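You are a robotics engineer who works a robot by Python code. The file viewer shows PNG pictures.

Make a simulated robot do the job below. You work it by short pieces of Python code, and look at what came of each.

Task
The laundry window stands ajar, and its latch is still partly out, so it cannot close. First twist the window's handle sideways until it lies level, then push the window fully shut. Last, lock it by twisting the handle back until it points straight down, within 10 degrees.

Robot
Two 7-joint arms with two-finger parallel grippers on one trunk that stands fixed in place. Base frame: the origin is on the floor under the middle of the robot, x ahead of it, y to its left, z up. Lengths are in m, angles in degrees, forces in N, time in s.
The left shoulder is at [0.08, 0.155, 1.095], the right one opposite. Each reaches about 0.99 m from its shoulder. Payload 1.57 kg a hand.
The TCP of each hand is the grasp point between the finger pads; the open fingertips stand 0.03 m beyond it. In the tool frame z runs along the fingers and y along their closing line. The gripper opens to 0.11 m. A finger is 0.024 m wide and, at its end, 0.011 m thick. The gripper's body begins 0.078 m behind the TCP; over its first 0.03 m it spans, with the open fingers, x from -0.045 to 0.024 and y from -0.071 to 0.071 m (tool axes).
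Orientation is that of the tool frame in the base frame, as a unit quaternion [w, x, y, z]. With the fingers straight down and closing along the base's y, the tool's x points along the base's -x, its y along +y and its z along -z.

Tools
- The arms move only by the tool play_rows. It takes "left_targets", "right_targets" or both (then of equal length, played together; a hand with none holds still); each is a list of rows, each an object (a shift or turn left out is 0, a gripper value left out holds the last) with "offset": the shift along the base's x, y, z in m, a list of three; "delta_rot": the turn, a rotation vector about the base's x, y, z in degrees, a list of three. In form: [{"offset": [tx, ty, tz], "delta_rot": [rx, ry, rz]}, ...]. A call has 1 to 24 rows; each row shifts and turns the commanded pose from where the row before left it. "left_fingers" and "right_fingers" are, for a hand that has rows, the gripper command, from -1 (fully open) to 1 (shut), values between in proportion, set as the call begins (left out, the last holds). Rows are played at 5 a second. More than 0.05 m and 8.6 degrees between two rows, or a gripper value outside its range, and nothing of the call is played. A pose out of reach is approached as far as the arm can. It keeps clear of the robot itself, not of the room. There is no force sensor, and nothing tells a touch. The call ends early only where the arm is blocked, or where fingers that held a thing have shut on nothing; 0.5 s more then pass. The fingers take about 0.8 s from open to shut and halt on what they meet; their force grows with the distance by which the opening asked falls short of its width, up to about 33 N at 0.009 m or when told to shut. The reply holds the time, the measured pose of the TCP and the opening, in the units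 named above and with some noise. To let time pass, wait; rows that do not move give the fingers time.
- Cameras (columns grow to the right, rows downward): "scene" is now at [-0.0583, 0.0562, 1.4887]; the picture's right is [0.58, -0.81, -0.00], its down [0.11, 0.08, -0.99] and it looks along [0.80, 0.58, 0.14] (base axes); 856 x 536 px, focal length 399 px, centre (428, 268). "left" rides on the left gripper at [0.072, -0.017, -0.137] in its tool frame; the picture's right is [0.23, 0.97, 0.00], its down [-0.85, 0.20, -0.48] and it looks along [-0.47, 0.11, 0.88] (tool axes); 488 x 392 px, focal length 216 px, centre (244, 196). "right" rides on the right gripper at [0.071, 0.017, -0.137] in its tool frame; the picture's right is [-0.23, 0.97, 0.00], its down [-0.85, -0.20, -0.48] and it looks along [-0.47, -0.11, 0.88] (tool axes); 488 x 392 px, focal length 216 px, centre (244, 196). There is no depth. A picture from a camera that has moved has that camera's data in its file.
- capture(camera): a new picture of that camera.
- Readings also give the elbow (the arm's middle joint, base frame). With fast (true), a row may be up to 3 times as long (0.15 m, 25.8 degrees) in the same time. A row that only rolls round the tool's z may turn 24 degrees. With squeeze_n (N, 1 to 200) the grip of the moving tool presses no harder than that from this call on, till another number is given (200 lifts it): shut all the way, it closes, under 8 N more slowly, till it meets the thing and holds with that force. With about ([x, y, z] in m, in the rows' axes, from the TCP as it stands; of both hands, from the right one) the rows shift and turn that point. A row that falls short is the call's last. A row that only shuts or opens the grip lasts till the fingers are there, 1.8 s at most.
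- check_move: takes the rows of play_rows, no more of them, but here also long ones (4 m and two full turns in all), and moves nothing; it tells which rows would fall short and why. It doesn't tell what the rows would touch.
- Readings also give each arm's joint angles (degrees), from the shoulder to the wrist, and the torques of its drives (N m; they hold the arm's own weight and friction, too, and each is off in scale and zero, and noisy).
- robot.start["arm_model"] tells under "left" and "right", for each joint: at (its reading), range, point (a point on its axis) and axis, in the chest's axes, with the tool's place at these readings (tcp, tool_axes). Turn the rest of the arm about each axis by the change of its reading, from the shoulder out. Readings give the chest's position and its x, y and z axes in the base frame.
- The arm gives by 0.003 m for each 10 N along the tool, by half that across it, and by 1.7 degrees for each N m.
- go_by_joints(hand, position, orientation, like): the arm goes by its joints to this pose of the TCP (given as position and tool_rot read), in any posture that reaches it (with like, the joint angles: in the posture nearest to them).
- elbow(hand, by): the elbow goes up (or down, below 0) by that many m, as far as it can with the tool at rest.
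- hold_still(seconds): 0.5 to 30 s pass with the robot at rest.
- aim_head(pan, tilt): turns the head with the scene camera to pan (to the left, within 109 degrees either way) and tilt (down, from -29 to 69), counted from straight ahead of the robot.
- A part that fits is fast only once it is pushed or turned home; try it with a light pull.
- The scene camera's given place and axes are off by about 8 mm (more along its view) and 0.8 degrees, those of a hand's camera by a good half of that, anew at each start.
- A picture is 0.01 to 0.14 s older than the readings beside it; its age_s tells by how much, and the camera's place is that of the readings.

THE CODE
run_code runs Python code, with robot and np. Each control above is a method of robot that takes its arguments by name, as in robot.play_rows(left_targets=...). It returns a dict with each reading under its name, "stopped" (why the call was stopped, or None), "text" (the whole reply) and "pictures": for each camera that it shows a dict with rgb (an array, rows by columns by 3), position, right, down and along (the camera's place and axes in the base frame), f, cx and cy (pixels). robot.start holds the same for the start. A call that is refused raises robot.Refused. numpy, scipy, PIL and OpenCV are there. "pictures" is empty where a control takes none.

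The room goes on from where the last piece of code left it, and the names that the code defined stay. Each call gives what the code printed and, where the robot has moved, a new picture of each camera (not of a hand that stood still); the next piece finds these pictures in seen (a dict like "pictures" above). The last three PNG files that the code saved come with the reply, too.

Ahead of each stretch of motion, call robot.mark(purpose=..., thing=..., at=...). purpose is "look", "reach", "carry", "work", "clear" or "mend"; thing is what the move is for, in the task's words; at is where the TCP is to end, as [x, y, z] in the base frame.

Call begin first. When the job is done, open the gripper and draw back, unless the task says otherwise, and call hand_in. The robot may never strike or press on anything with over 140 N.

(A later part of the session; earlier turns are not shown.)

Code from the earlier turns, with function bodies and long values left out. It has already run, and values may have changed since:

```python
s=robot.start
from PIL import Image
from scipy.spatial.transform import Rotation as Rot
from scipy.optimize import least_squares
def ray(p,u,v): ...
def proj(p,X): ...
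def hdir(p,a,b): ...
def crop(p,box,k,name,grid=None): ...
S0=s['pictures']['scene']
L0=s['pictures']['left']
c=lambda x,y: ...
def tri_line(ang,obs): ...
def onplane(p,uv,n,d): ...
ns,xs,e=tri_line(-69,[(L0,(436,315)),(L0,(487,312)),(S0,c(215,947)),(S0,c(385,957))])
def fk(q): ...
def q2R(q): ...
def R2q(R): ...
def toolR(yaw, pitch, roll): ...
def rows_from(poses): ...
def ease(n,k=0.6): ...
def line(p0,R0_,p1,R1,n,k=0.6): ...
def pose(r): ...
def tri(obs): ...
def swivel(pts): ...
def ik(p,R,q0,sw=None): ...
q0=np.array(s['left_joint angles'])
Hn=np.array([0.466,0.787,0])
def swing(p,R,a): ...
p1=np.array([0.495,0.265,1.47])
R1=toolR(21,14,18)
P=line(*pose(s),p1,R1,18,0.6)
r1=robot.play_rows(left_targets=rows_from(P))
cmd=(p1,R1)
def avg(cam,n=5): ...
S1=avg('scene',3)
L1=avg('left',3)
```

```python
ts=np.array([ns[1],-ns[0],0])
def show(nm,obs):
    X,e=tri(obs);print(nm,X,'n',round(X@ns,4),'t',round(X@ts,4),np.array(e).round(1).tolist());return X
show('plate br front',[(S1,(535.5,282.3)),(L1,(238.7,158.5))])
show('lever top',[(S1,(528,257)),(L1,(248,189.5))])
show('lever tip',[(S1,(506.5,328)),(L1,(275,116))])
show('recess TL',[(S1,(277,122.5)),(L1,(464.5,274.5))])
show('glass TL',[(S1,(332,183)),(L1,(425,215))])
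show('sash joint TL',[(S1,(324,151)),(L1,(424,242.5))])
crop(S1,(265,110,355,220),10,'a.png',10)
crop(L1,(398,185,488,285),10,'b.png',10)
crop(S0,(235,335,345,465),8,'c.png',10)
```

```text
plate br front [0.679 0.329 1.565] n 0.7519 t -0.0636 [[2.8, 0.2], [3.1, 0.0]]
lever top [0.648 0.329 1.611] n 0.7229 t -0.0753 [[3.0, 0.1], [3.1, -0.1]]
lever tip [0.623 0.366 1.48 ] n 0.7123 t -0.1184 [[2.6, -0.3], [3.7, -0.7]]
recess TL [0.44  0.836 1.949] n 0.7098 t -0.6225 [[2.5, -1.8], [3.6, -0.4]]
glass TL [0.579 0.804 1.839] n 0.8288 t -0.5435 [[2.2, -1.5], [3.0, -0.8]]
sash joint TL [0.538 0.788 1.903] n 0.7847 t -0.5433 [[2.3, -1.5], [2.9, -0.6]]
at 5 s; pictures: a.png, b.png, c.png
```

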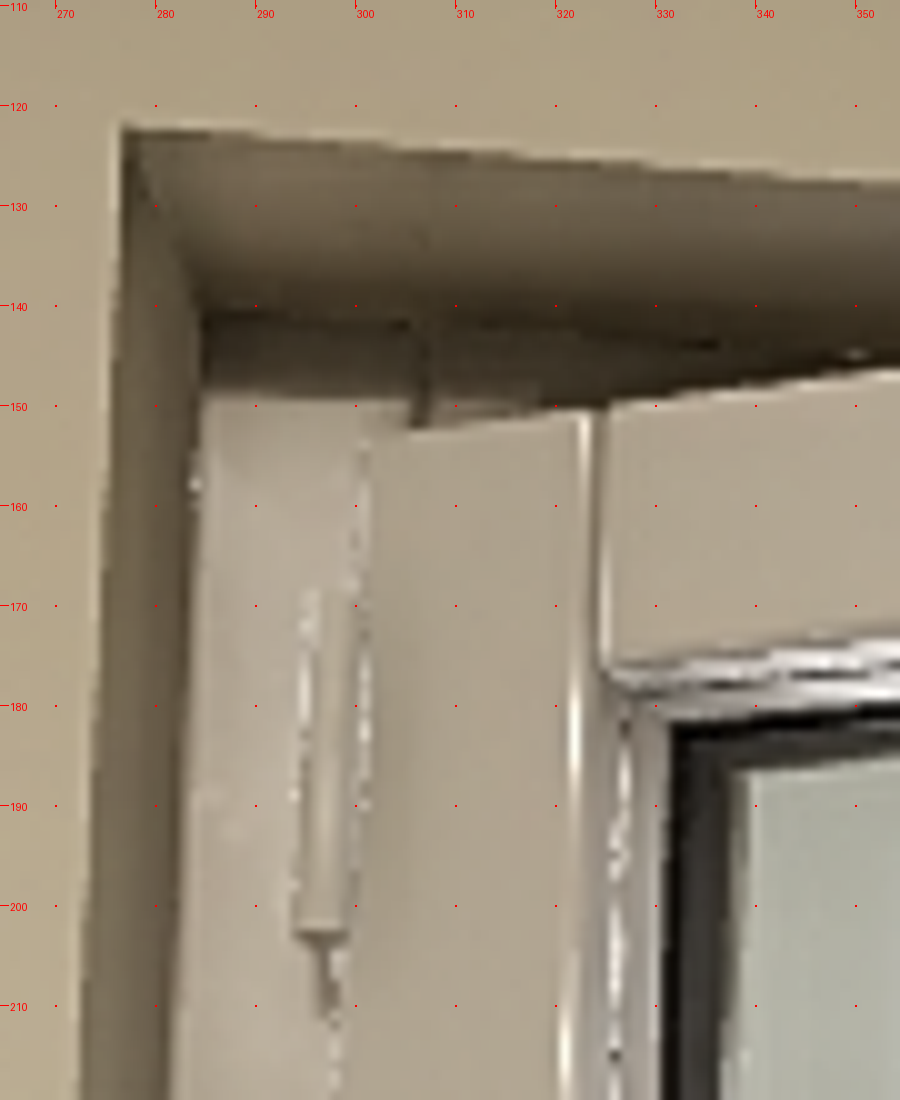

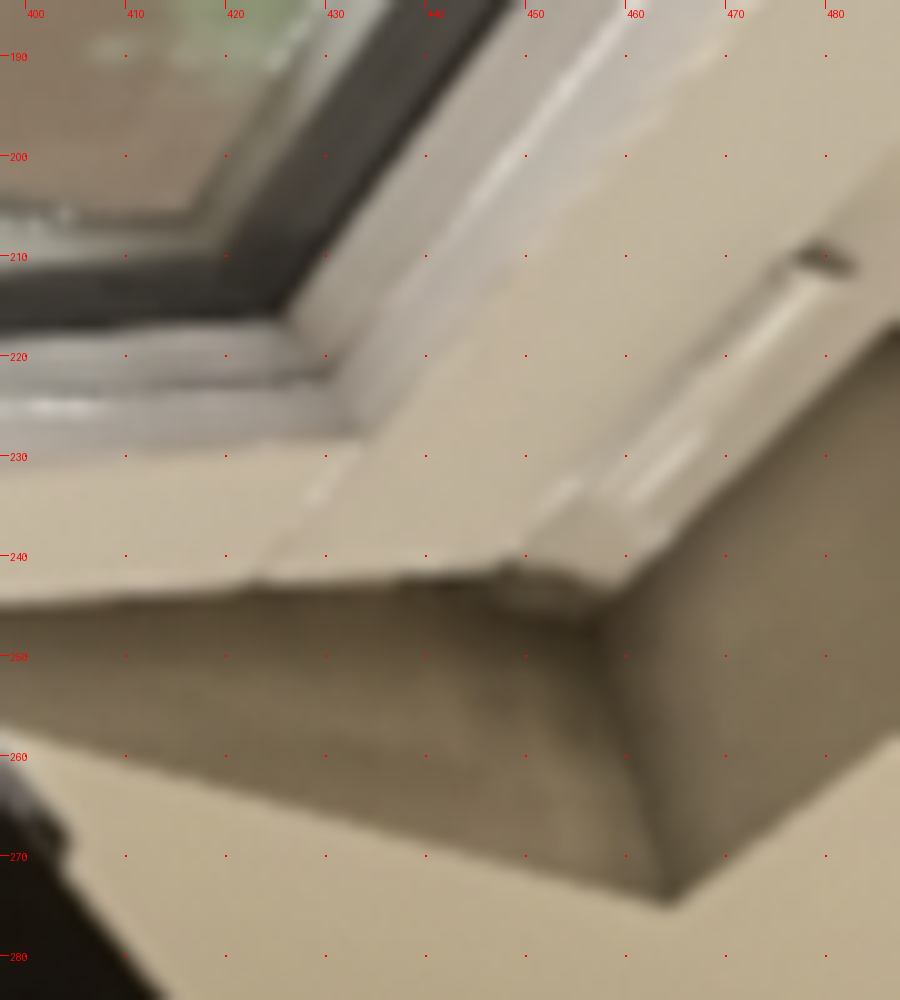

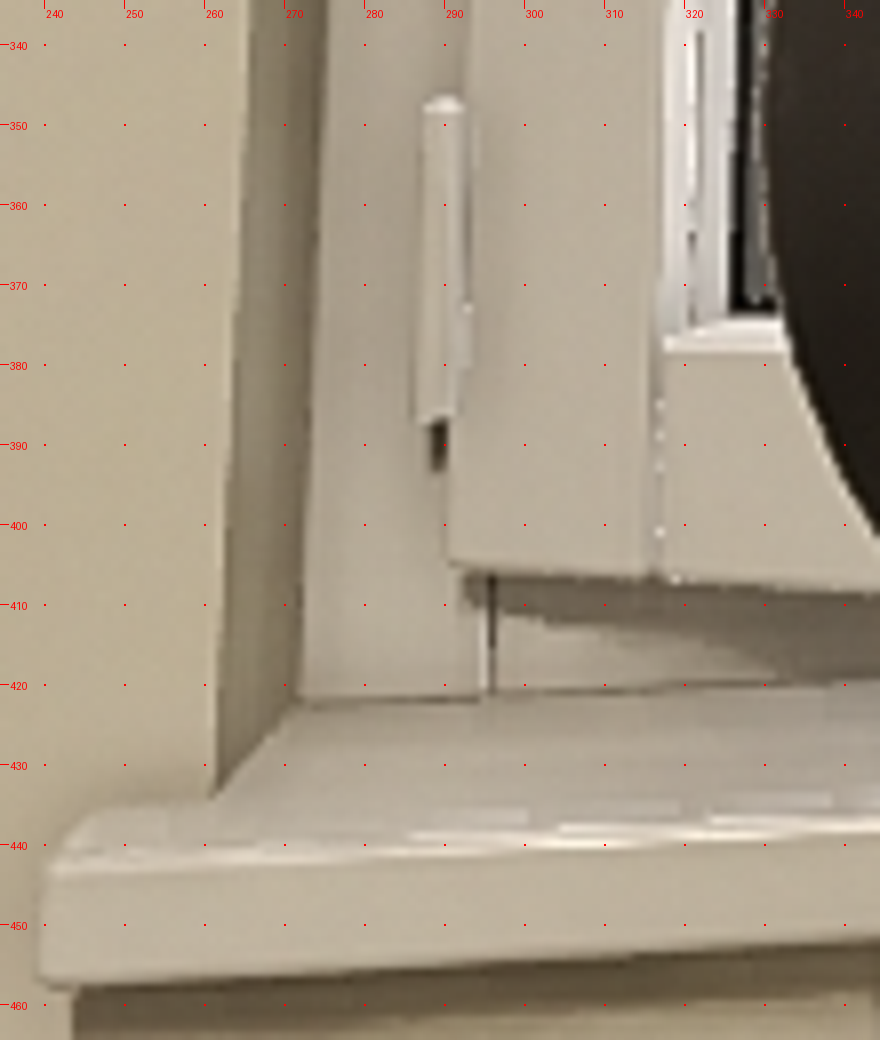

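```python
def multi(items,name,W=1500):
    ims=[]
    for p,box,k in items:
        crop(p,box,k,'/tmp/_t.bmp',10);ims.append(Image.open('/tmp/_t.bmp').copy())
    x=y=h=0;pos=[]
    for im in ims:
        if x+im.width>W:x=0;y+=h+6;h=0
        pos.append((x,y));x+=im.width+6;h=max(h,im.height)
    o=Image.new('RGB',(W,y+h))
    for im,q in zip(ims,pos):o.paste(im,q)
    o.save(name)
multi([(S1,(490,115,555,190),10),(S0,(555,430,600,480),10),(S0,(672,450,717,500),10),(L1,(245,0,345,40),10)],'a.png')
multi([(L1,(140,128,200,188),12),(L0,(290,160,350,220),12),(L0,(140,128,200,188),12),(L1,(290,160,350,220),12)],'b.png')
for nm,p,r in [('S0',S0,s),('S1',S1,r1),('L1',L1,r1)]:
    pp,RR=pose(r)
    for y in (0.055,-0.055):
        print(nm,y,[proj(p,pp+RR@[x,y,0.03]).round(1).tolist() for x in (0.012,-0.012)])
```

```text
S0 0.055 [[582.0, 466.4], [587.0, 461.1]]
S0 -0.055 [[686.3, 487.2], [687.6, 480.2]]
S1 0.055 [[498.0, 327.0], [502.3, 312.2]]
S1 -0.055 [[571.4, 350.3], [576.5, 335.0]]
L1 0.055 [[310.0, 178.6], [300.1, 202.6]]
L1 -0.055 [[178.2, 149.2], [175.8, 176.6]]
at 5 s; pictures: a.png, b.png
```

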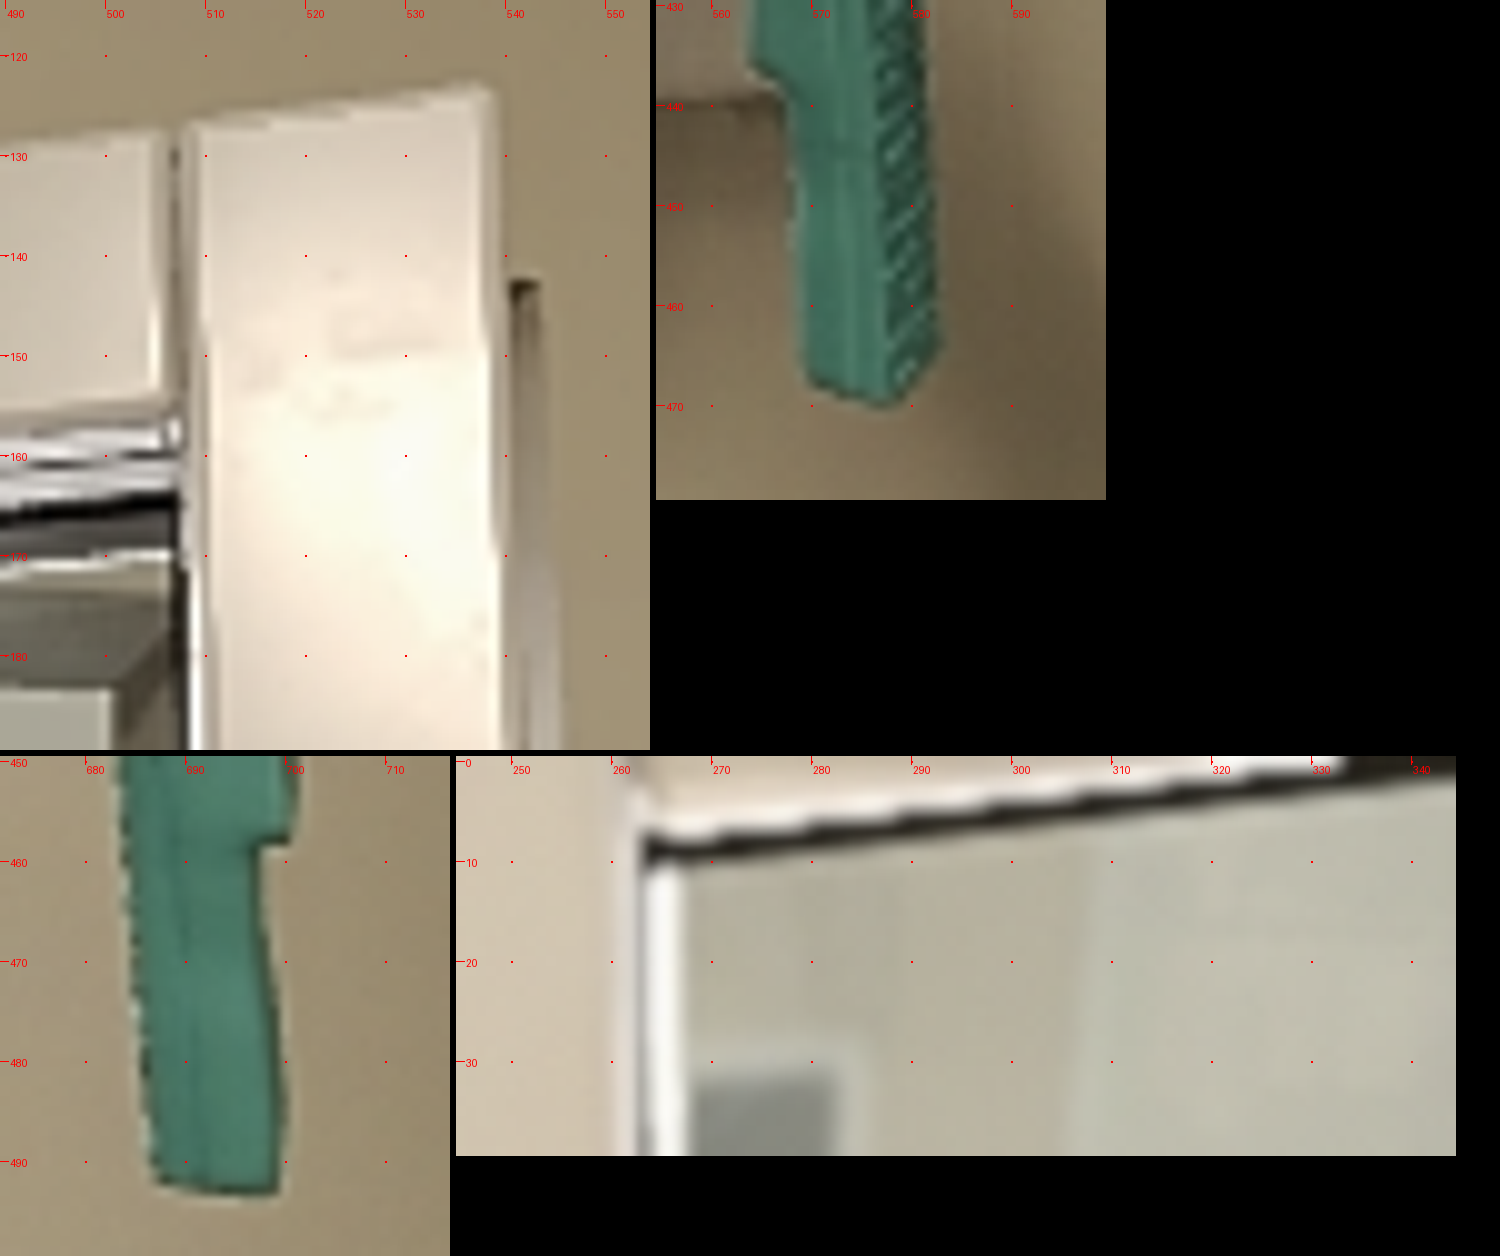

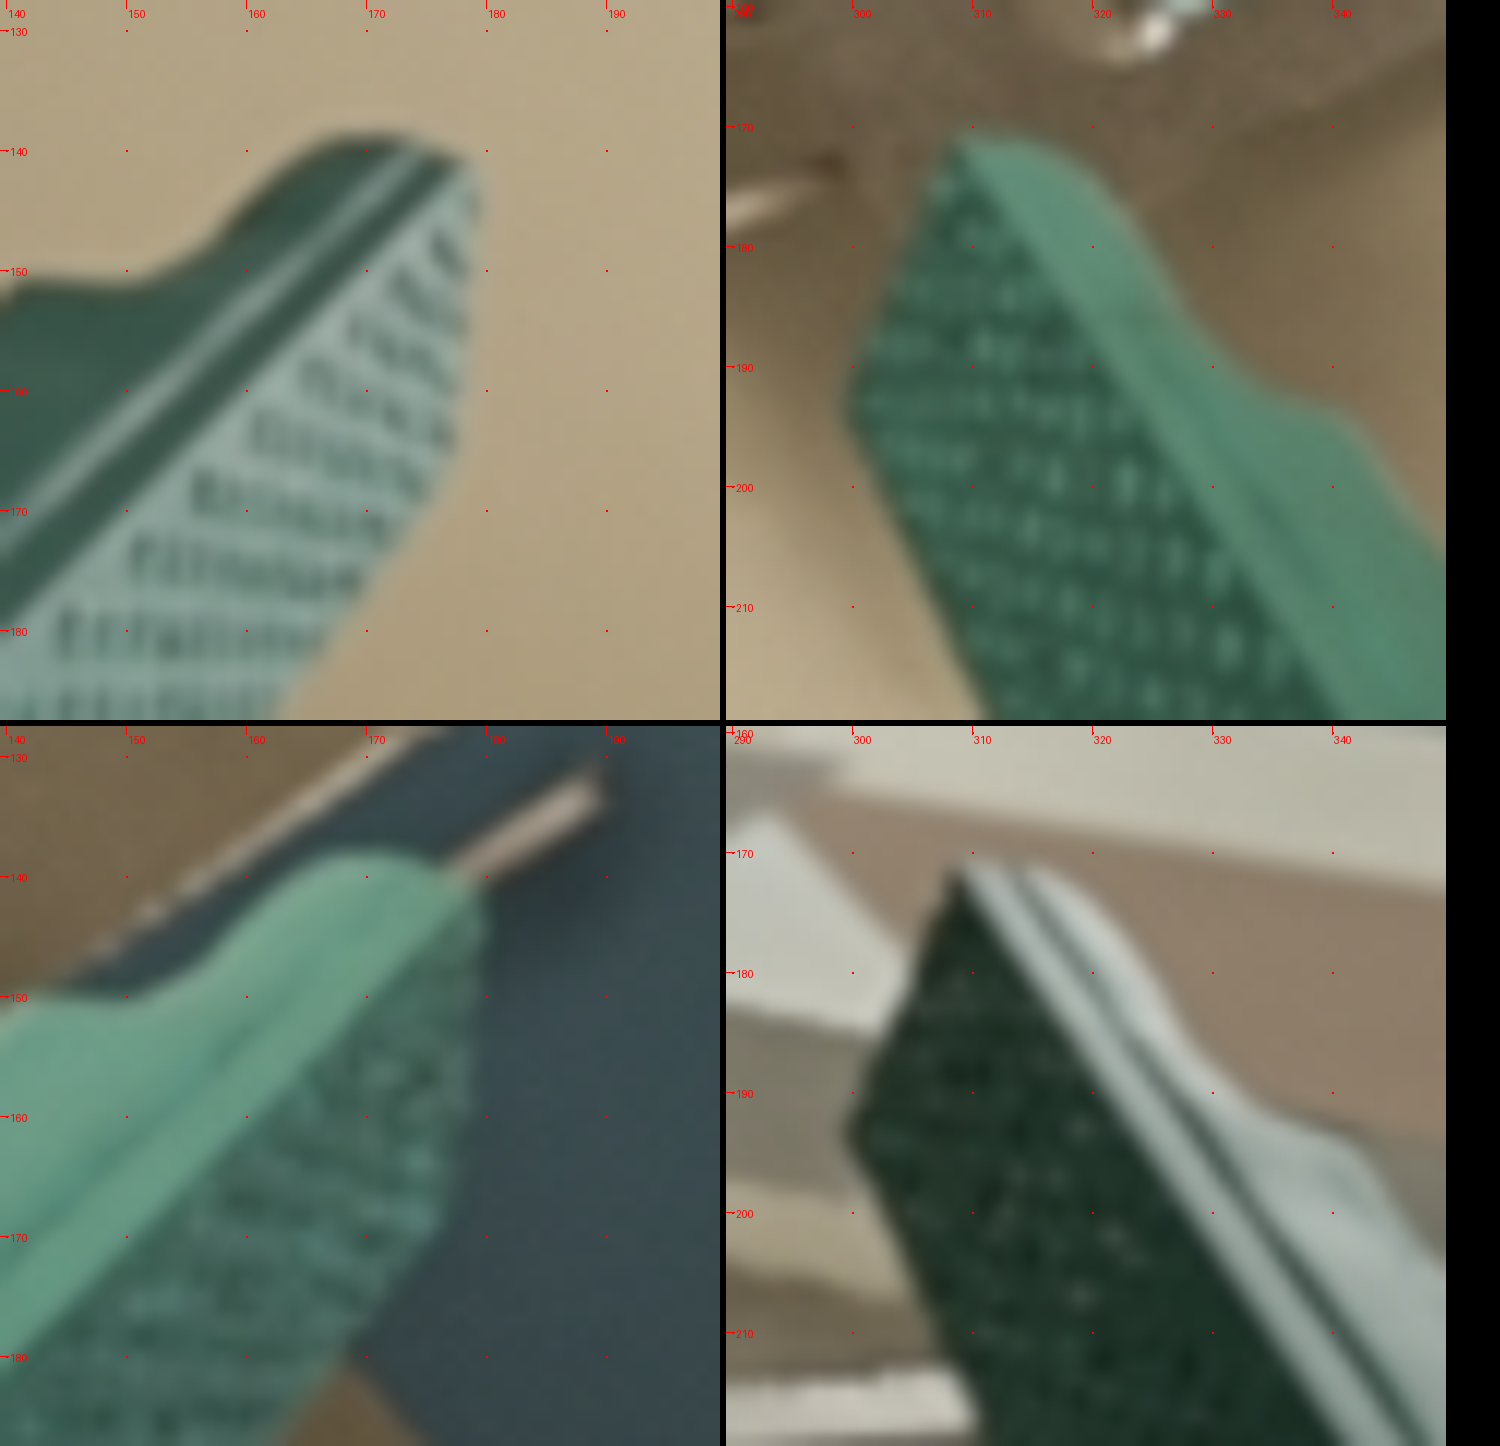

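```python
par=dict( # name:(init,sigma)
 sx=(0,.005),sy=(0,.005),sz=(0,.008),sa=(0,.6),sb=(0,.6),sc=(0,.6),sf=(0,.004),
 lx=(0,.003),ly=(0,.003),lz=(0,.004),la=(0,.4),lb=(0,.4),lc=(0,.4),lf=(0,.004),
 hx=(.48,1),hy=(.81,1),aw=(-44.5,10),a0=(-69,10),nf=(0,.01),t0=(.007,.01),t1=(.54,1),z0=(1.31,1),z1=(1.88,1),w=(.058,.02),
 zk=(1.76,1),zk2=(1.44,1),ng=(.02,.02),wg=(.07,.03),
 nwall=(-.07,.1),nfr=(.015,.05),tr0=(-.04,.1),tr1=(.58,1),zr1=(1.92,1),zr0=(1.27,1),nsl=(-.11,.1),zsl=(1.25,1),
 dth=(0,.005),zh=(1.595,1),pw=(.015,.005),ph=(.034,.01),pd=(.009,.003),ld=(.048,.02),ll=(.115,.05),lt=(.01,.005),r0=(20,20),ftz=(.03,.0015))
def cam(p,kind,v):
    B=np.array([p['right'],p['down'],p['along']]).T
    k=kind
    B2=B@Rot.from_rotvec([v[k+'a'],v[k+'b'],v[k+'c']],degrees=True).as_matrix()
    return dict(position=p['position']+B@[v[k+'x'],v[k+'y'],v[k+'z']],right=B2[:,0],down=B2[:,1],along=B2[:,2],f=p['f']*(1+v[k+'f']),cx=p['cx']-.5,cy=p['cy']-.5,rgb=p['rgb'])
def W(v,a,t,n,z):
    a=np.radians(v[a] if isinstance(a,str) else a);return np.array([v['hx']+t*np.cos(a)-n*np.sin(a),v['hy']+t*np.sin(a)+n*np.cos(a),z])
def env(v):
    e=dict(v);e['th']=v['t1']-v['w']/2+v['dth']
    e['A']=lambda t,n,z,a='a0':W(v,a,t,n,z);e['F']=lambda t,n,z:W(v,'aw',t,n,z)
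    e['LV']=lambda l,r='r0',a='a0',dn=0:W(v,a,e['th']-l*np.sin(np.radians(v[r])),v['nf']-v['ld']+dn,v['zh']-l*np.cos(np.radians(v[r])))
    e['T']=lambda k,x,y:POS[k][0]+POS[k][1]@[x,y,v['ftz']]
    return e
POS={0:pose(s),1:pose(r1)}
PIC={'S0':(S0,'s'),'S1':(S1,'s'),'L0':(L0,'l'),'L1':(L1,'l')}
OBS=[]
def O(pic,uv,ex,sg=.7):OBS.append((pic,np.array(uv,float),ex,compile(ex,'x','eval'),sg))
for uv,x,y in [((308.3,170.5),.012,.055),((299,193.5),-.012,.055),((180,140.5),.012,-.055),((177.3,167.3),-.012,-.055)]:O('L1',uv,f'T(1,{x},{y})',1)
O('S0',(577.8,470.3),'T(0,.012,.055)',1);O('S0',(583,464.5),'T(0,-.012,.055)',1);O('S0',(686.5,492.5),'T(0,.012,-.055)',1)
O('S1',(496.5,311.5),'T(1,-.012,.055)',1);O('S1',(574,335),'T(1,-.012,-.055)',1)
O('S1',(276.5,122),'F(tr0,nwall,zr1)');O('L1',(464.5,275.3),'F(tr0,nwall,zr1)');O('S1',(543.2,142.5),'F(tr1,nwall,zr1)')
O('S1',(552,320),'F(tr1,nwall,1.3),F(tr1,nwall,1.9)');O('L1',(398,257.5),'F(tr0,nwall,zr1),F(.3,nwall,zr1)');O('L1',(487,258),'F(tr0,nwall,zr1),F(tr0,nwall,1.7)')
O('S1',(284.3,140.5),'F(tr0,nfr,zr1)');O('L1',(457.5,247.5),'F(tr0,nfr,zr1)',1.2)
O('S0',(261,434),'F(tr0,nwall,zr0)');O('S0',(271.8,422.3),'F(tr0,nfr,zr0)')
for pic,uv in [('L0',(420,290.5)),('L0',(487,269.5)),('S0',(242,457.5)),('S0',(344,451.5)),('S0',(560,439))]:O(pic,uv,'F(.1,nsl,zsl),F(.4,nsl,zsl)',1)
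for pic,uv in [('L0',(436,315)),('L0',(487,312)),('S0',(344,408.5))]:O(pic,uv,'A(.3,nf,z0),A(.5,nf,z0)',1)
O('S0',(290.3,405.5),'A(t0,nf,z0)');O('S0',(316.3,407),'A(t0+w,nf,z0)');O('S1',(324,150.3),'A(t0+w,nf,z1)');O('L1',(422.5,242.7),'A(t0+w,nf,z1)')
O('S1',(324.3,175.8),'A(t0+w,nf,z1-w)');O('L1',(434,228.3),'A(t0+w,nf,z1-w)',1);O('S0',(316.8,378.3),'A(t0+w,nf,z0+w)')
O('S1',(507,126.8),'A(t1-w,nf,z1)');O('S1',(539,122.5),'A(t1,nf,z1)');O('S1',(548.5,320),'A(t1,nf,z1),A(t1,nf,z0)')
for uv in [(205,0),(221.5,100),(235.3,200)]:O('L1',uv,'A(t1,nf,z1),A(t1,nf,z0)',1)
O('L1',(365,246),'A(t0,nf,z1),A(t1,nf,z1)',2)
O('S1',(296.3,202.8),'A(0,0,zk)');O('L1',(480,210.5),'A(0,0,zk)');O('S0',(290,347.3),'A(0,0,zk2)')
O('S1',(331.5,181.7),'A(t0+wg,ng,z1-wg)');O('L1',(426,216.3),'A(t0+wg,ng,z1-wg)');O('S0',(325.3,373.8),'A(t0+wg,ng,z0+wg)')
O('S1',(505,163.7),'A(t0,ng,z1-wg),A(t1,ng,z1-wg)');O('L1',(290,226.3),'A(t0,ng,z1-wg),A(t1,ng,z1-wg)',1)
O('L1',(270,7.5),'A(.3,ng,z0+wg),A(t1,ng,z0+wg)',1);O('L1',(325,1.5),'A(.3,ng,z0+wg),A(t1,ng,z0+wg)',1)
O('S1',(536,282.3),'A(th+pw,nf-pd,zh-ph)');O('L1',(238.5,158.7),'A(th+pw,nf-pd,zh-ph)');O('L1',(238.7,155.8),'A(th+pw,nf,zh-ph)',1)
O('S1',(519.5,245.7),'A(th-pw,nf-pd,zh+ph)');O('S1',(535,245.3),'A(th+pw,nf-pd,zh+ph)');O('L1',(242.3,187.5),'A(th+pw,nf-pd,zh+ph)',1)
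O('S1',(528.3,256.5),'LV(-lt)',1);O('L1',(248,190),'LV(-lt)',1.5);O('L1',(275.2,115.2),'LV(ll)');O('S1',(506.5,327),'LV(ll)',1)
O('S1',(521,280),'LV(0),LV(.1)');O('S1',(511.6,310),'LV(0),LV(.1)');O('L1',(259.3,160),'LV(0),LV(.1)')
def solve(verbose=True,x0=None):
    names=list(par);mu=np.array([par[k][0] for k in names],float);sg=np.array([par[k][1] for k in names],float)
    def res(x,det=False):
        v=dict(zip(names,x));e=env(v);cs={k:cam(p,kd,v) for k,(p,kd) in PIC.items()};out=[];dd=[]
        for pic,uv,ex,co,s_ in OBS:
            X=eval(co,e)
            if isinstance(X,tuple):
                a,b=proj(cs[pic],X[0]),proj(cs[pic],X[1]);d=(b-a)/np.linalg.norm(b-a);r=np.array([d[0]*(uv-a)[1]-d[1]*(uv-a)[0]])
            else:r=proj(cs[pic],X)-uv
            out+=list(r/s_);dd.append((pic,ex,r))
        if det:return dd
        return np.r_[out,(x-mu)/sg,((v['tr0']+v['tr1'])-(v['t0']+v['t1']))/.002]
    xi=np.array([(x0 or {}).get(k,par[k][0]) for k in names],float)
    r=least_squares(res,xi,x_scale=np.minimum(sg,1),loss='soft_l1',f_scale=2)
    C=np.linalg.inv(r.jac.T@r.jac);v=dict(zip(names,r.x))
    if verbose:
        print('cost',r.cost,len(r.fun));print(', '.join(f'{k}={x:.4f}({e:.4f})' for k,x,e in zip(names,r.x,np.sqrt(np.diag(C)))))
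        for pic,ex,rr in res(r.x,True):
            if np.abs(rr).max()>1.2:print(pic,ex,rr)
        sm=[env(dict(zip(names,x)))['LV'](0) for x in np.random.multivariate_normal(r.x,C,200)]
        print('pivot',env(v)['LV'](0),np.std(sm,0))
    return v
V=solve()
```

```text
cost 21.37586173434325 152
sx=0.0066(0.0030), sy=-0.0004(0.0019), sz=0.0165(0.0031), sa=-0.1713(0.1762), sb=0.4318(0.2557), sc=0.1765(0.0810), sf=0.0023(0.0039), lx=-0.0005(0.0009), ly=0.0059(0.0013), lz=-0.0055(0.0015), la=-0.5538(0.3275), lb=0.0479(0.2029), lc=-0.1549(0.1935), lf=-0.0019(0.0039), hx=0.4923(0.0023), hy=0.7970(0.0051), aw=-44.9027(0.4255), a0=-69.7473(0.3771), nf=0.0039(0.0024), t0=0.0038(0.0020), t1=0.5254(0.0044), z0=1.3185(0.0018), z1=1.8718(0.0036), w=0.0599(0.0010), zk=1.7545(0.0032), zk2=1.4384(0.0020), ng=0.0352(0.0029), wg=0.0632(0.0014), nwall=-0.0620(0.0031), nfr=0.0243(0.0045), tr0=-0.0360(0.0015), tr1=0.5650(0.0050), zr1=1.9099(0.0043), zr0=1.2815(0.0022), nsl=-0.1002(0.0089), zsl=1.2519(0.0034), dth=-0.0008(0.0009), zh=1.5964(0.0017), pw=0.0140(0.0007), ph=0.0334(0.0008), pd=0.0091(0.0022), ld=0.0443(0.0036), ll=0.1214(0.0017), lt=0.0079(0.0019), r0=19.1044(0.5295), ftz=0.0295(0.0009)
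S1 T(1,-.012,-.055) [-1.231  0.199]
L1 F(tr0,nfr,zr1) [-1.55 -0.78]
S0 A(t0+w,nf,z0+w) [ 0.07  -1.204]
L1 A(t1,nf,z1),A(t1,nf,z0) [1.268]
pivot [0.626 0.319 1.596] [0.003 0.002 0.002]
at 5 s; pictures: none, as the robot has not moved
```

```python
def G(v,a,roll,l=0.065,back=0.008,lean=0,side=0):
    e=env(v);piv=W(v,a,e['th'],v['nf']-v['ld'],v['zh'])
    aa=v[a] if isinstance(a,str) else a
    R=toolR(aa+90,0,roll)
    return piv+l*R[:,0]-back*R[:,2]+side*R[:,1],R@Rot.from_euler('y',-lean,degrees=True).as_matrix()
q1=np.array(r1['left_joint angles'])
for lean in (0,5,10):
    for over in (0,1,2,3):
        P=[cmd,G(V,'a0',19,back=.07,lean=lean)]+[G(V,'a0',r,lean=lean) for r in (19,35,50,65,78,90)]+[G(V,a,90,lean=lean) for a in np.linspace(V['a0'],V['aw']+over,7)[1:]]+[G(V,V['aw']+over,r,lean=lean) for r in (75,60,45,30,15,0)]
        print(lean,over,robot.check_move(left_targets=rows_from(P))['text'])
        if over==0:P0=P
    q=q1
    for A_,B_ in zip(P0[:-1],P0[1:]):
        for p,R in line(*A_,*B_,4,0)[1:]:q,e=ik(p-[.0037,-.002,-.001],R,q)
        print('   ',q.round(0),round(e,1),fk(q)[2][3])
```

```text
0 0 every row is in reach
0 1 every row is in reach
0 2 every row is in reach
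0 3 every row is in reach
    [  2. -21.   1. 106. -86.  18.  57.] 0.0 [-0.022  0.212  1.472]
    [  4. -12.  -1.  99. -90.  15.  61.] 0.0 [0.035 0.216 1.482]
    [  2. -12.  -4.  97. -83.  14.  37.] 0.0 [0.033 0.219 1.481]
    [ -3. -13. -10.  95. -75.  14.  13.] 0.0 [0.032 0.226 1.48 ]
    [-10. -13. -16.  92. -68.  15. -11.] 0.0 [0.033 0.236 1.478]
    [-16. -13. -20.  89. -63.  18. -30.] 0.0 [0.035 0.244 1.477]
    [-21. -12. -24.  86. -60.  20. -46.] 0.0 [0.039 0.249 1.476]
    [-18.  -7. -23.  82. -65.  21. -39.] 0.0 [0.075 0.235 1.481]
    [-17.  -1. -23.  76. -67.  23. -35.] 0.0 [0.113 0.224 1.482]
    [-15.   5. -25.  70. -67.  26. -33.] 0.0 [0.153 0.214 1.478]
    [-13.  12. -25.  62. -63.  28. -34.] 0.0 [0.196 0.206 1.468]
    [ -9.  19. -24.  52. -59.  32. -37.] 0.0 [0.243 0.203 1.451]
    [ -3.  28. -22.  37. -53.  37. -42.] 0.0 [0.296 0.21  1.42 ]
    [ -7.  26. -27.  44. -56.  34. -21.] 0.0 [0.286 0.202 1.428]
    [-10.  26. -32.  48. -58.  32.  -2.] 0.0 [0.283 0.193 1.431]
    [-13.  27. -36.  50. -58.  31.  17.] 0.0 [0.286 0.183 1.43 ]
    [-16.  29. -39.  51. -58.  30.  34.] 0.0 [0.293 0.174 1.426]
    [-17.  31. -42.  50. -56.  31.  49.] 0.0 [0.303 0.166 1.42 ]
    [-17.  33. -43.  46. -52.  32.  62.] 0.0 [0.316 0.16  1.411]
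5 0 every row is in reach
5 1 every row is in reach
5 2 every row is in reach
5 3 every row is in reach
    [  12.  -21.    5.  110. -117.   12.   91.] 0.0 [-0.024  0.19   1.474]
    [   8.  -13.    0.  102. -125.   13.   96.] 0.0 [0.033 0.211 1.483]
    [  14.  -13.    2.  100. -128.    6.   85.] 0.0 [0.031 0.205 1.483]
    [  22.  -13.    7.   97. -133.    0.   76.] 0.0 [0.034 0.195 1.485]
    [  29.  -13.   10.   93. -142.   -6.   70.] 0.0 [0.04  0.189 1.486]
    [  32.  -12.   12.   90. -149.  -10.   66.] 0.0 [0.045 0.187 1.487]
    [  35.  -11.   14.   86. -156.  -14.   61.] 0.0 [0.051 0.187 1.487]
    [  65.   -9.   42.   82. -164.  -12.   72.] 0.0 [0.088 0.175 1.489]
    [ 101.  -12.   74.   77. -164.  -13.   78.] 0.0 [0.13  0.157 1.486]
    [ 124.  -17.   90.   71. -161.  -14.   81.] 0.0 [0.176 0.14  1.477]
    [ 129.  -23.   90.   70. -157.  -11.   83.] 16.9 [0.206 0.119 1.467]
    [ 129.  -25.   89.   72. -164.   -7.   93.] 45.4 [0.215 0.107 1.462]
    [ 129.  -27.   88.   74. -164.   -4.   94.] 75.6 [0.221 0.1   1.459]
    [ 129.  -28.   88.   76. -164.   -2.  110.] 71.3 [0.224 0.095 1.457]
    [ 129.  -29.   88.   78. -164.   -1.  126.] 69.1 [0.23  0.087 1.453]
    [129. -30.  90.  79. -88.   4.  65.] 68.3 [0.233 0.083 1.451]
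    [129. -32.  90.  79. -94.   5.  88.] 69.9 [0.241 0.072 1.445]
    [129. -34.  90.  79. -92.   6. 103.] 73.0 [0.249 0.062 1.439]
    [129. -36.  90.  79. -85.   7. 113.] 77.5 [0.255 0.052 1.433]
10 0 left hand would fall short: row 13, 14, 15, 16, 17, 18, 19 (row 13: joint 1 at its end (1 is at the shoulder); short by 0.025 m and 3.0 degrees; another posture of the arm reaches the last pose)
10 1 left hand would fall short: row 13, 14, 15, 16, 17, 18, 19 (row 13: joint 1 at its end (1 is at the shoulder); short by 0.033 m and 4.0 degrees; another posture of the arm reaches the last pose)
10 2 left hand would fall short: row 12, 13, 14, 15, 16, 17, 18, 19 (row 12: joint 1 at its end (1 is at the shoulder); short by 0.007 m and 1.0 degrees; another posture of the arm reaches the last pose)
10 3 left hand would fall short: row 12, 13, 14, 15, 16, 17, 18, 19 (row 12: joint 1 at its end (1 is at the shoulder); short by 0.013 m and 2.0 degrees; another posture of the arm reaches the last pose)
    [  -3.  -22.   -6.  113. -139.   18.  107.] 0.0 [-0.028  0.225  1.468]
    [  -9.  -13.  -14.  105. -147.   18.  115.] 0.0 [0.03  0.234 1.478]
    [  -8.  -14.  -17.  103. -157.   11.  108.] 0.0 [0.025 0.237 1.477]
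    [ -11.  -14.  -21.   99. -164.    4.   99.] 0.0 [0.023 0.241 1.476]
    [ -11.  -14.  -23.   94. -164.   -3.   84.] 0.0 [0.025 0.243 1.476]
    [  -8.  -13.  -21.   90. -164.   -9.   73.] 0.0 [0.031 0.238 1.478]
    [  -2.  -11.  -16.   85. -164.  -15.   63.] 0.0 [0.041 0.23  1.48 ]
    [  27.   -7.    9.   81. -164.  -13.   67.] 0.0 [0.076 0.21  1.486]
    [  90.   -6.   68.   77. -164.  -13.   71.] 0.0 [0.116 0.191 1.486]
    [ 126.  -12.   97.   71. -159.  -14.   73.] 0.0 [0.16  0.171 1.481]
    [ 129.  -21.   90.   71. -133.  -12.   59.] 17.6 [0.199 0.129 1.47 ]
    [ 129.  -23.   90.   73. -141.   -7.   68.] 44.9 [0.207 0.118 1.466]
    [ 129.  -25.   90.   74. -163.   -3.   90.] 74.0 [0.213 0.111 1.464]
    [ 129.  -26.   90.   77. -153.   -1.   96.] 69.0 [0.217 0.105 1.461]
    [ 129.  -27.   90.   79. -150.    2.  110.] 66.5 [0.223 0.097 1.458]
    [ 129.  -30.   90.   80. -144.    5.  120.] 66.3 [0.231 0.086 1.452]
    [ 129.  -32.   90.   81. -134.    6.  127.] 68.3 [0.24  0.073 1.446]
    [ 129.  -35.   90.   81. -122.    8.  133.] 72.0 [0.25  0.06  1.438]
    [ 129.  -37.   90.   80. -109.    9.  137.] 77.1 [0.258 0.049 1.43 ]
at 5 s; pictures: scene
```

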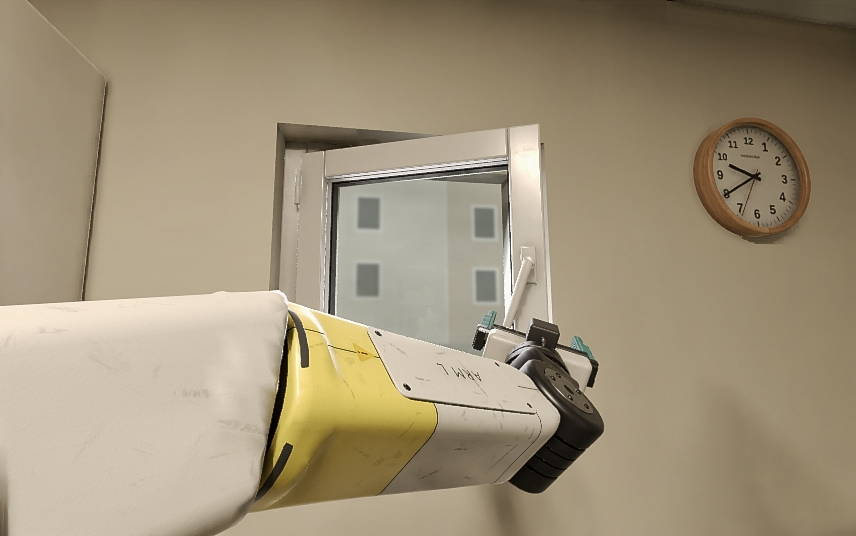

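```python
tg=G(V,'a0',19.1,back=0.058)
robot.mark(purpose='reach',thing="window's handle",at=G(V,'a0',19.1)[0].tolist())
P=line(*pose(r1),*tg,7,0.6)
P=line(*cmd,*tg,7,0.6)
r2=robot.play_rows(left_targets=rows_from(P),left_fingers=0.0);print(r2['text']);cmd=tg
def err(r):
    p,R=pose(r);print('err tool axes mm',cmd[1].T@(p-cmd[0])*1000,'deg',cmd[1].T@Rot.from_matrix(R@cmd[1].T).as_rotvec(degrees=True))
err(r2)
L2=avg('left',3)
def overlay(p,kind,v,box,k,name,a='a0',r='r0'):
    from PIL import ImageDraw
    crop(p,box,k,name,10 if k>4 else 20);im=Image.open(name).copy();d=ImageDraw.Draw(im);e=env(v);c_=cam(p,kind,v)
    pts=[e['LV'](l,r,a) for l in (-v['lt'],0,.065,v['ll'])]+[e['A'](e['th']+i*v['pw'],v['nf']-v['pd'],v['zh']+j*v['ph'],a) for i in (-1,1) for j in (-1,1)]
    pts+=[e['A'](t,v['nf'],z,a) for t in (v['t0'],v['t0']+v['w'],v['t1']-v['w'],v['t1']) for z in np.linspace(v['z0'],v['z1'],15)]
    pts+=[e['F'](t,n,z) for t in (v['tr0'],v['tr1']) for n in (v['nwall'],v['nfr']) for z in (v['zr0'],v['zr1'])]
    for X in pts:
        if (X-c_['position'])@c_['along']<.02:continue
        u,w=(proj(c_,X)-box[:2]+.5)*k;d.ellipse([u-2,w-2,u+2,w+2],fill=(0,0,255))
    im.save(name)
overlay(L2,'l',V,(170,40,320,215),7,'a.png')
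overlay(L2,'l',V,(0,0,488,300),3,'b.png')
```

```text
time_s: 6.4
left_position: [0.5621, 0.3215, 1.5354]
left_tool_rot: [0.666, -0.006, 0.706, 0.24]
left_opening: 0.055
left_joint angles: [19.6, -19.7, 11.2, 104.9, -81.3, 11.3, 56.4]
left_joint torques: [-0.31, -5.78, 1.0, -9.47, -0.36, -0.49, -0.04]
left_elbow: [-0.0095, 0.1782, 1.4783]
right_position: [0.4948, -0.1548, 1.3401]
right_tool_rot: [-0.001, 0.0, 1.0, 0.0]
right_opening: 0.1101
right_joint angles: [-12.4, 6.5, -1.9, 73.6, -9.0, 101.4, 8.8]
right_joint torques: [-3.39, -11.61, 1.0, -8.25, -0.09, 0.25, -0.06]
right_elbow: [0.163, -0.2002, 1.4765]
left joints allow a turn about the tool's z of: [230.0, -260.0]
chest position: [0.0825, 0.0006, 1.0933]
chest axes: [[1.0, 0.0, -0.0022], [0.0, 1.0, -0.0001], [0.0022, 0.0001, 1.0]]
head pan, tilt: [35.8, -8.0]
err tool axes mm [ 0.568  3.076 -0.67 ] deg [-0.099 -0.128  0.23 ]
at 6 s; pictures: scene, left, a.png, b.png
```

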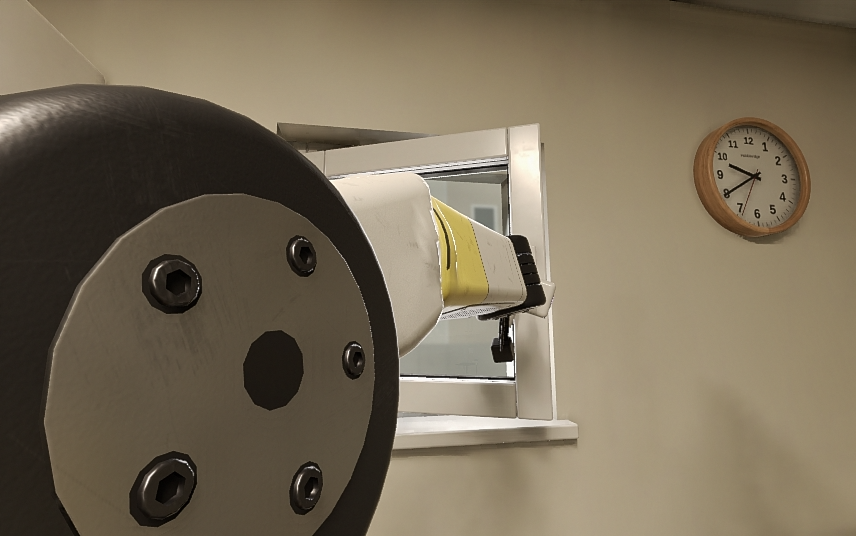

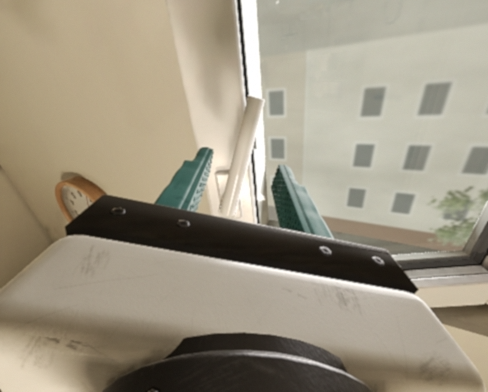

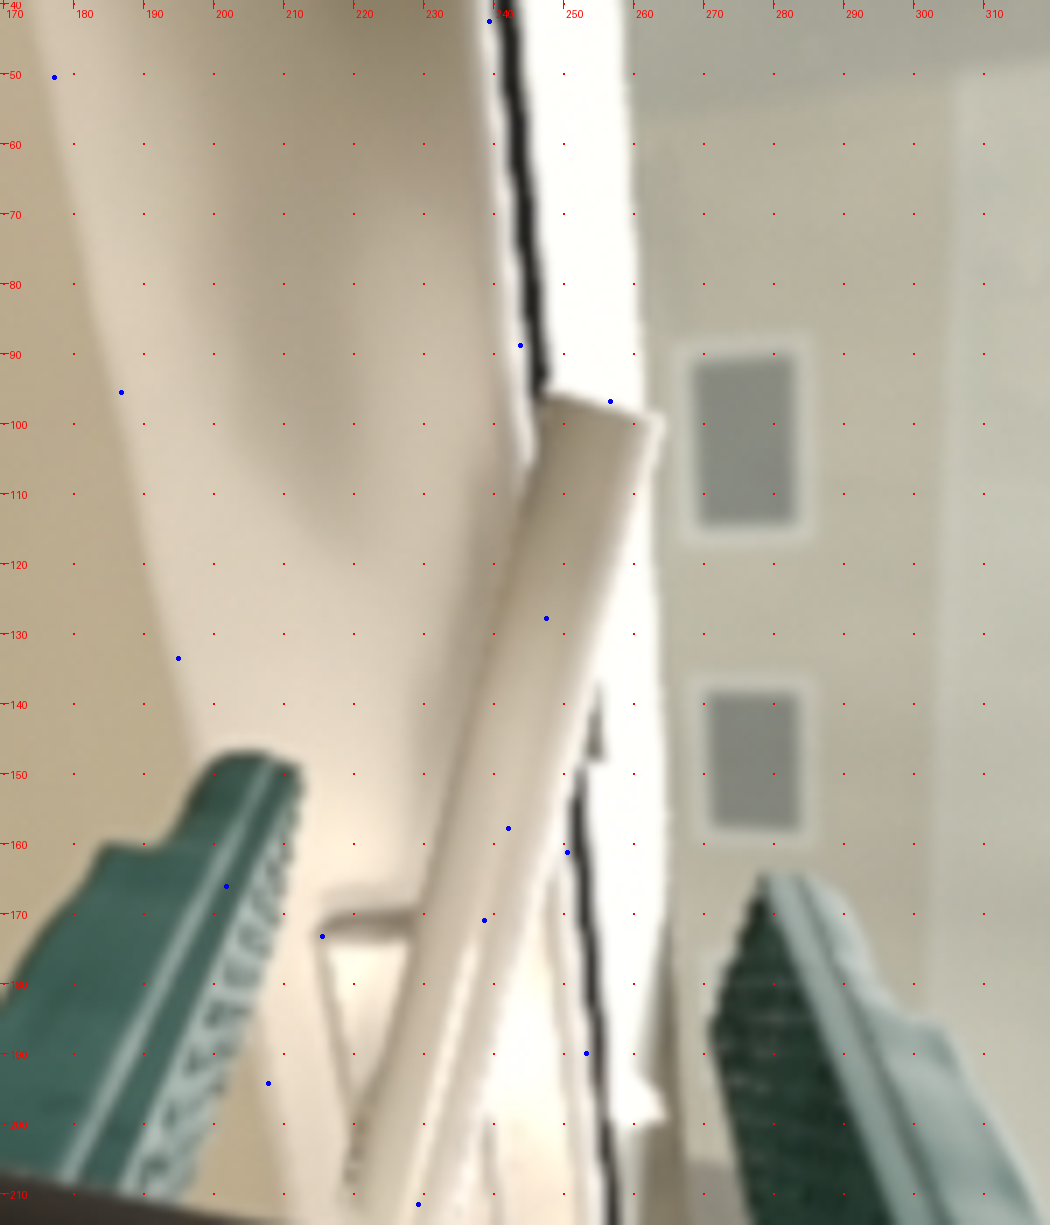

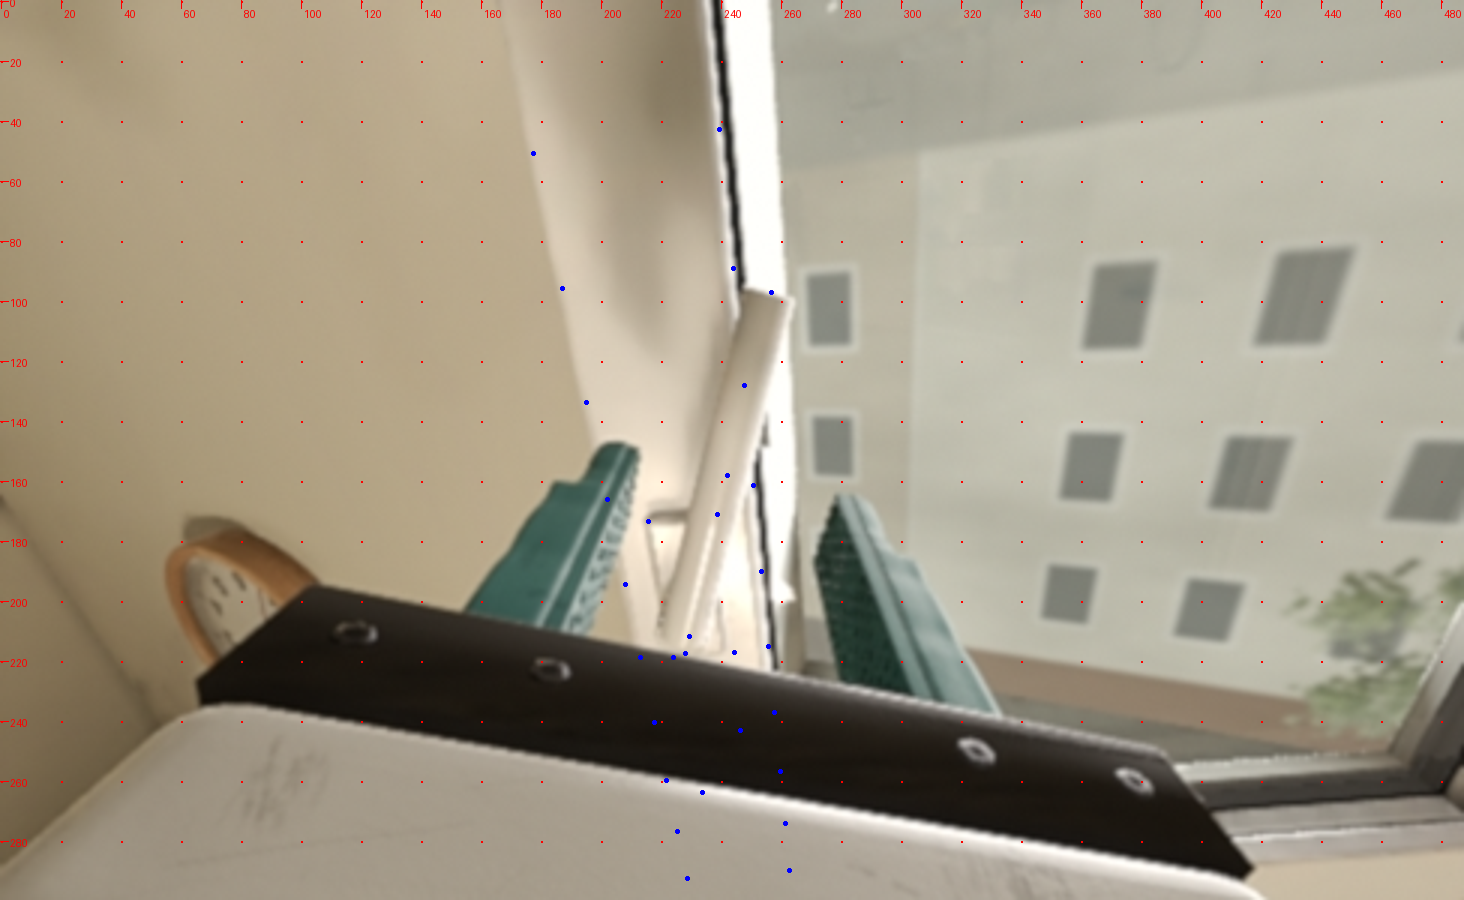

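```python
S2=avg('scene',3);POS[2]=pose(r2);PIC['L2']=(L2,'l');PIC['S2']=(S2,'s')
print(L2['position'],seen['left']['position'],r2['pictures']['left']['position'] if 'left' in r2['pictures'] else None)
O('L2',(255.7,97.2),'LV(ll)');O('L2',(239.8,160),'LV(0),LV(.1)');O('L2',(230,200),'LV(0),LV(.1)');O('L2',(247.3,130),'LV(0),LV(.1)')
O('L2',(214.5,174),'A(th+pw,nf-pd,zh-ph)');O('L2',(214.8,170.2),'A(th+pw,nf,zh-ph)',1.2)
for uv in [(174,40),(186.3,100),(195.5,140),(166,0)]:O('L2',uv,'A(t1,nf,1.5),A(t1,nf,1.7)',1.2)
O('L2',(474.5,262.5),'A(t0+wg,ng,z1-wg)',1)
O('L2',(278,164),'T(2,.012,.0275)',1);O('L2',(270.3,187.5),'T(2,-.012,.0275)',1);O('L2',(213,148.7),'T(2,.012,-.0275)',1)
V=solve(x0=V)
for over in (0,1,2,3):
    P=[cmd]+[G(V,'a0',r) for r in (19,30,40,50,60,70,80,90)]+[G(V,a,90) for a in np.linspace(V['a0'],V['aw']+over,10)[1:]]+[G(V,V['aw']+over,r) for r in (75,60,45,30,15,0)]
    print(over,robot.check_move(left_targets=rows_from(P))['text'])
    if over==0:P0=P
def sim(P0,q):
    q=np.array(q)
    for A_,B_ in zip(P0[:-1],P0[1:]):
        for p,R in line(*A_,*B_,3,0)[1:]:q,e=ik(p-[.0037,-.002,-.001],R,q)
        print('   ',q.round(0),round(e,1),fk(q)[2][3])
sim(P0,r2['left_joint angles'])
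crop(S2,(490,360,590,455),10,'a.png',10)
```

```text
[0.431 0.28  1.462] [0.431 0.28  1.462] None
cost 39.37865911795042 173
sx=0.0045(0.0028), sy=-0.0006(0.0019), sz=0.0182(0.0027), sa=-0.2282(0.1638), sb=0.6905(0.2177), sc=0.1224(0.0780), sf=0.0029(0.0039), lx=0.0016(0.0007), ly=0.0063(0.0011), lz=-0.0077(0.0014), la=-0.5660(0.2697), lb=-0.2988(0.1693), lc=-0.4054(0.1732), lf=-0.0010(0.0038), hx=0.4943(0.0022), hy=0.7951(0.0042), aw=-45.1870(0.4074), a0=-70.1825(0.3371), nf=0.0043(0.0023), t0=0.0038(0.0020), t1=0.5235(0.0037), z0=1.3188(0.0016), z1=1.8701(0.0027), w=0.0597(0.0009), zk=1.7528(0.0027), zk2=1.4382(0.0018), ng=0.0393(0.0027), wg=0.0620(0.0014), nwall=-0.0620(0.0030), nfr=0.0242(0.0044), tr0=-0.0358(0.0015), tr1=0.5629(0.0044), zr1=1.9076(0.0036), zr0=1.2817(0.0020), nsl=-0.1023(0.0086), zsl=1.2531(0.0032), dth=-0.0003(0.0008), zh=1.5955(0.0012), pw=0.0137(0.0006), ph=0.0331(0.0007), pd=0.0095(0.0019), ld=0.0434(0.0030), ll=0.1212(0.0013), lt=0.0080(0.0018), r0=19.4130(0.3685), ftz=0.0291(0.0009)
L1 T(1,0.012,0.055) [-1.556 -0.287]
L1 T(1,-0.012,0.055) [-1.894  0.224]
S1 T(1,-.012,-.055) [-1.312  0.293]
L1 F(tr0,nfr,zr1) [-1.539 -0.72 ]
S0 A(t0+w,nf,z0+w) [ 0.001 -1.256]
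L1 A(t1,nf,z1),A(t1,nf,z0) [1.511]
L1 A(t0+wg,ng,z1-wg) [-1.372 -0.09 ]
L1 A(th+pw,nf-pd,zh+ph) [-0.129  1.313]
L2 A(t0+wg,ng,z1-wg) [4.268 1.505]
L2 T(2,.012,-.0275) [2.952 0.404]
pivot [0.625 0.318 1.596] [0.002 0.001 0.001]
0 every row is in reach
1 every row is in reach
2 every row is in reach
3 every row is in reach
    [ 21. -13.  12.  99. -86.  10.  60.] 0.0 [0.037 0.193 1.485]
    [ 18. -13.   8.  98. -80.  10.  43.] 0.0 [0.035 0.197 1.485]
    [ 13. -13.   3.  97. -74.  10.  26.] 0.0 [0.034 0.205 1.484]
    [  7. -13.  -2.  95. -69.  11.   9.] 0.0 [0.033 0.214 1.482]
    [  1. -12.  -8.  93. -64.  12.  -7.] 0.0 [0.032 0.222 1.481]
    [ -5. -12. -13.  91. -60.  14. -22.] 0.0 [0.033 0.23  1.479]
    [-11. -12. -17.  89. -58.  16. -36.] 0.0 [0.035 0.237 1.478]
    [-15. -12. -20.  87. -56.  18. -50.] 0.0 [0.038 0.242 1.477]
    [-12.  -8. -18.  84. -60.  19. -43.] 0.0 [0.062 0.234 1.481]
    [-11.  -5. -17.  80. -64.  21. -38.] 0.0 [0.086 0.229 1.482]
    [-11.  -1. -17.  77. -67.  23. -35.] 0.0 [0.112 0.224 1.482]
    [-10.   3. -18.  73. -68.  25. -33.] 0.0 [0.138 0.219 1.48 ]
    [-10.   7. -19.  68. -68.  27. -32.] 0.0 [0.165 0.215 1.475]
    [ -8.  11. -19.  62. -66.  29. -33.] 0.0 [0.194 0.211 1.468]
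    [ -7.  16. -19.  56. -64.  31. -34.] 0.0 [0.224 0.209 1.458]
    [ -4.  21. -18.  48. -61.  34. -37.] 0.0 [0.256 0.21  1.443]
    [ -1.  27. -17.  38. -57.  38. -41.] 0.0 [0.293 0.214 1.421]
    [ -4.  26. -21.  44. -60.  35. -20.] 0.0 [0.283 0.208 1.429]
    [ -8.  25. -25.  49. -63.  33.   0.] 0.0 [0.279 0.2   1.432]
    [-10.  26. -29.  51. -64.  32.  19.] 0.0 [0.282 0.192 1.432]
    [-12.  27. -32.  51. -64.  32.  36.] 0.0 [0.288 0.184 1.428]
    [-14.  29. -34.  50. -63.  32.  52.] 0.0 [0.298 0.176 1.423]
    [-14.  32. -35.  47. -60.  34.  65.] 0.0 [0.311 0.17  1.414]
at 6 s; pictures: scene, a.png
```

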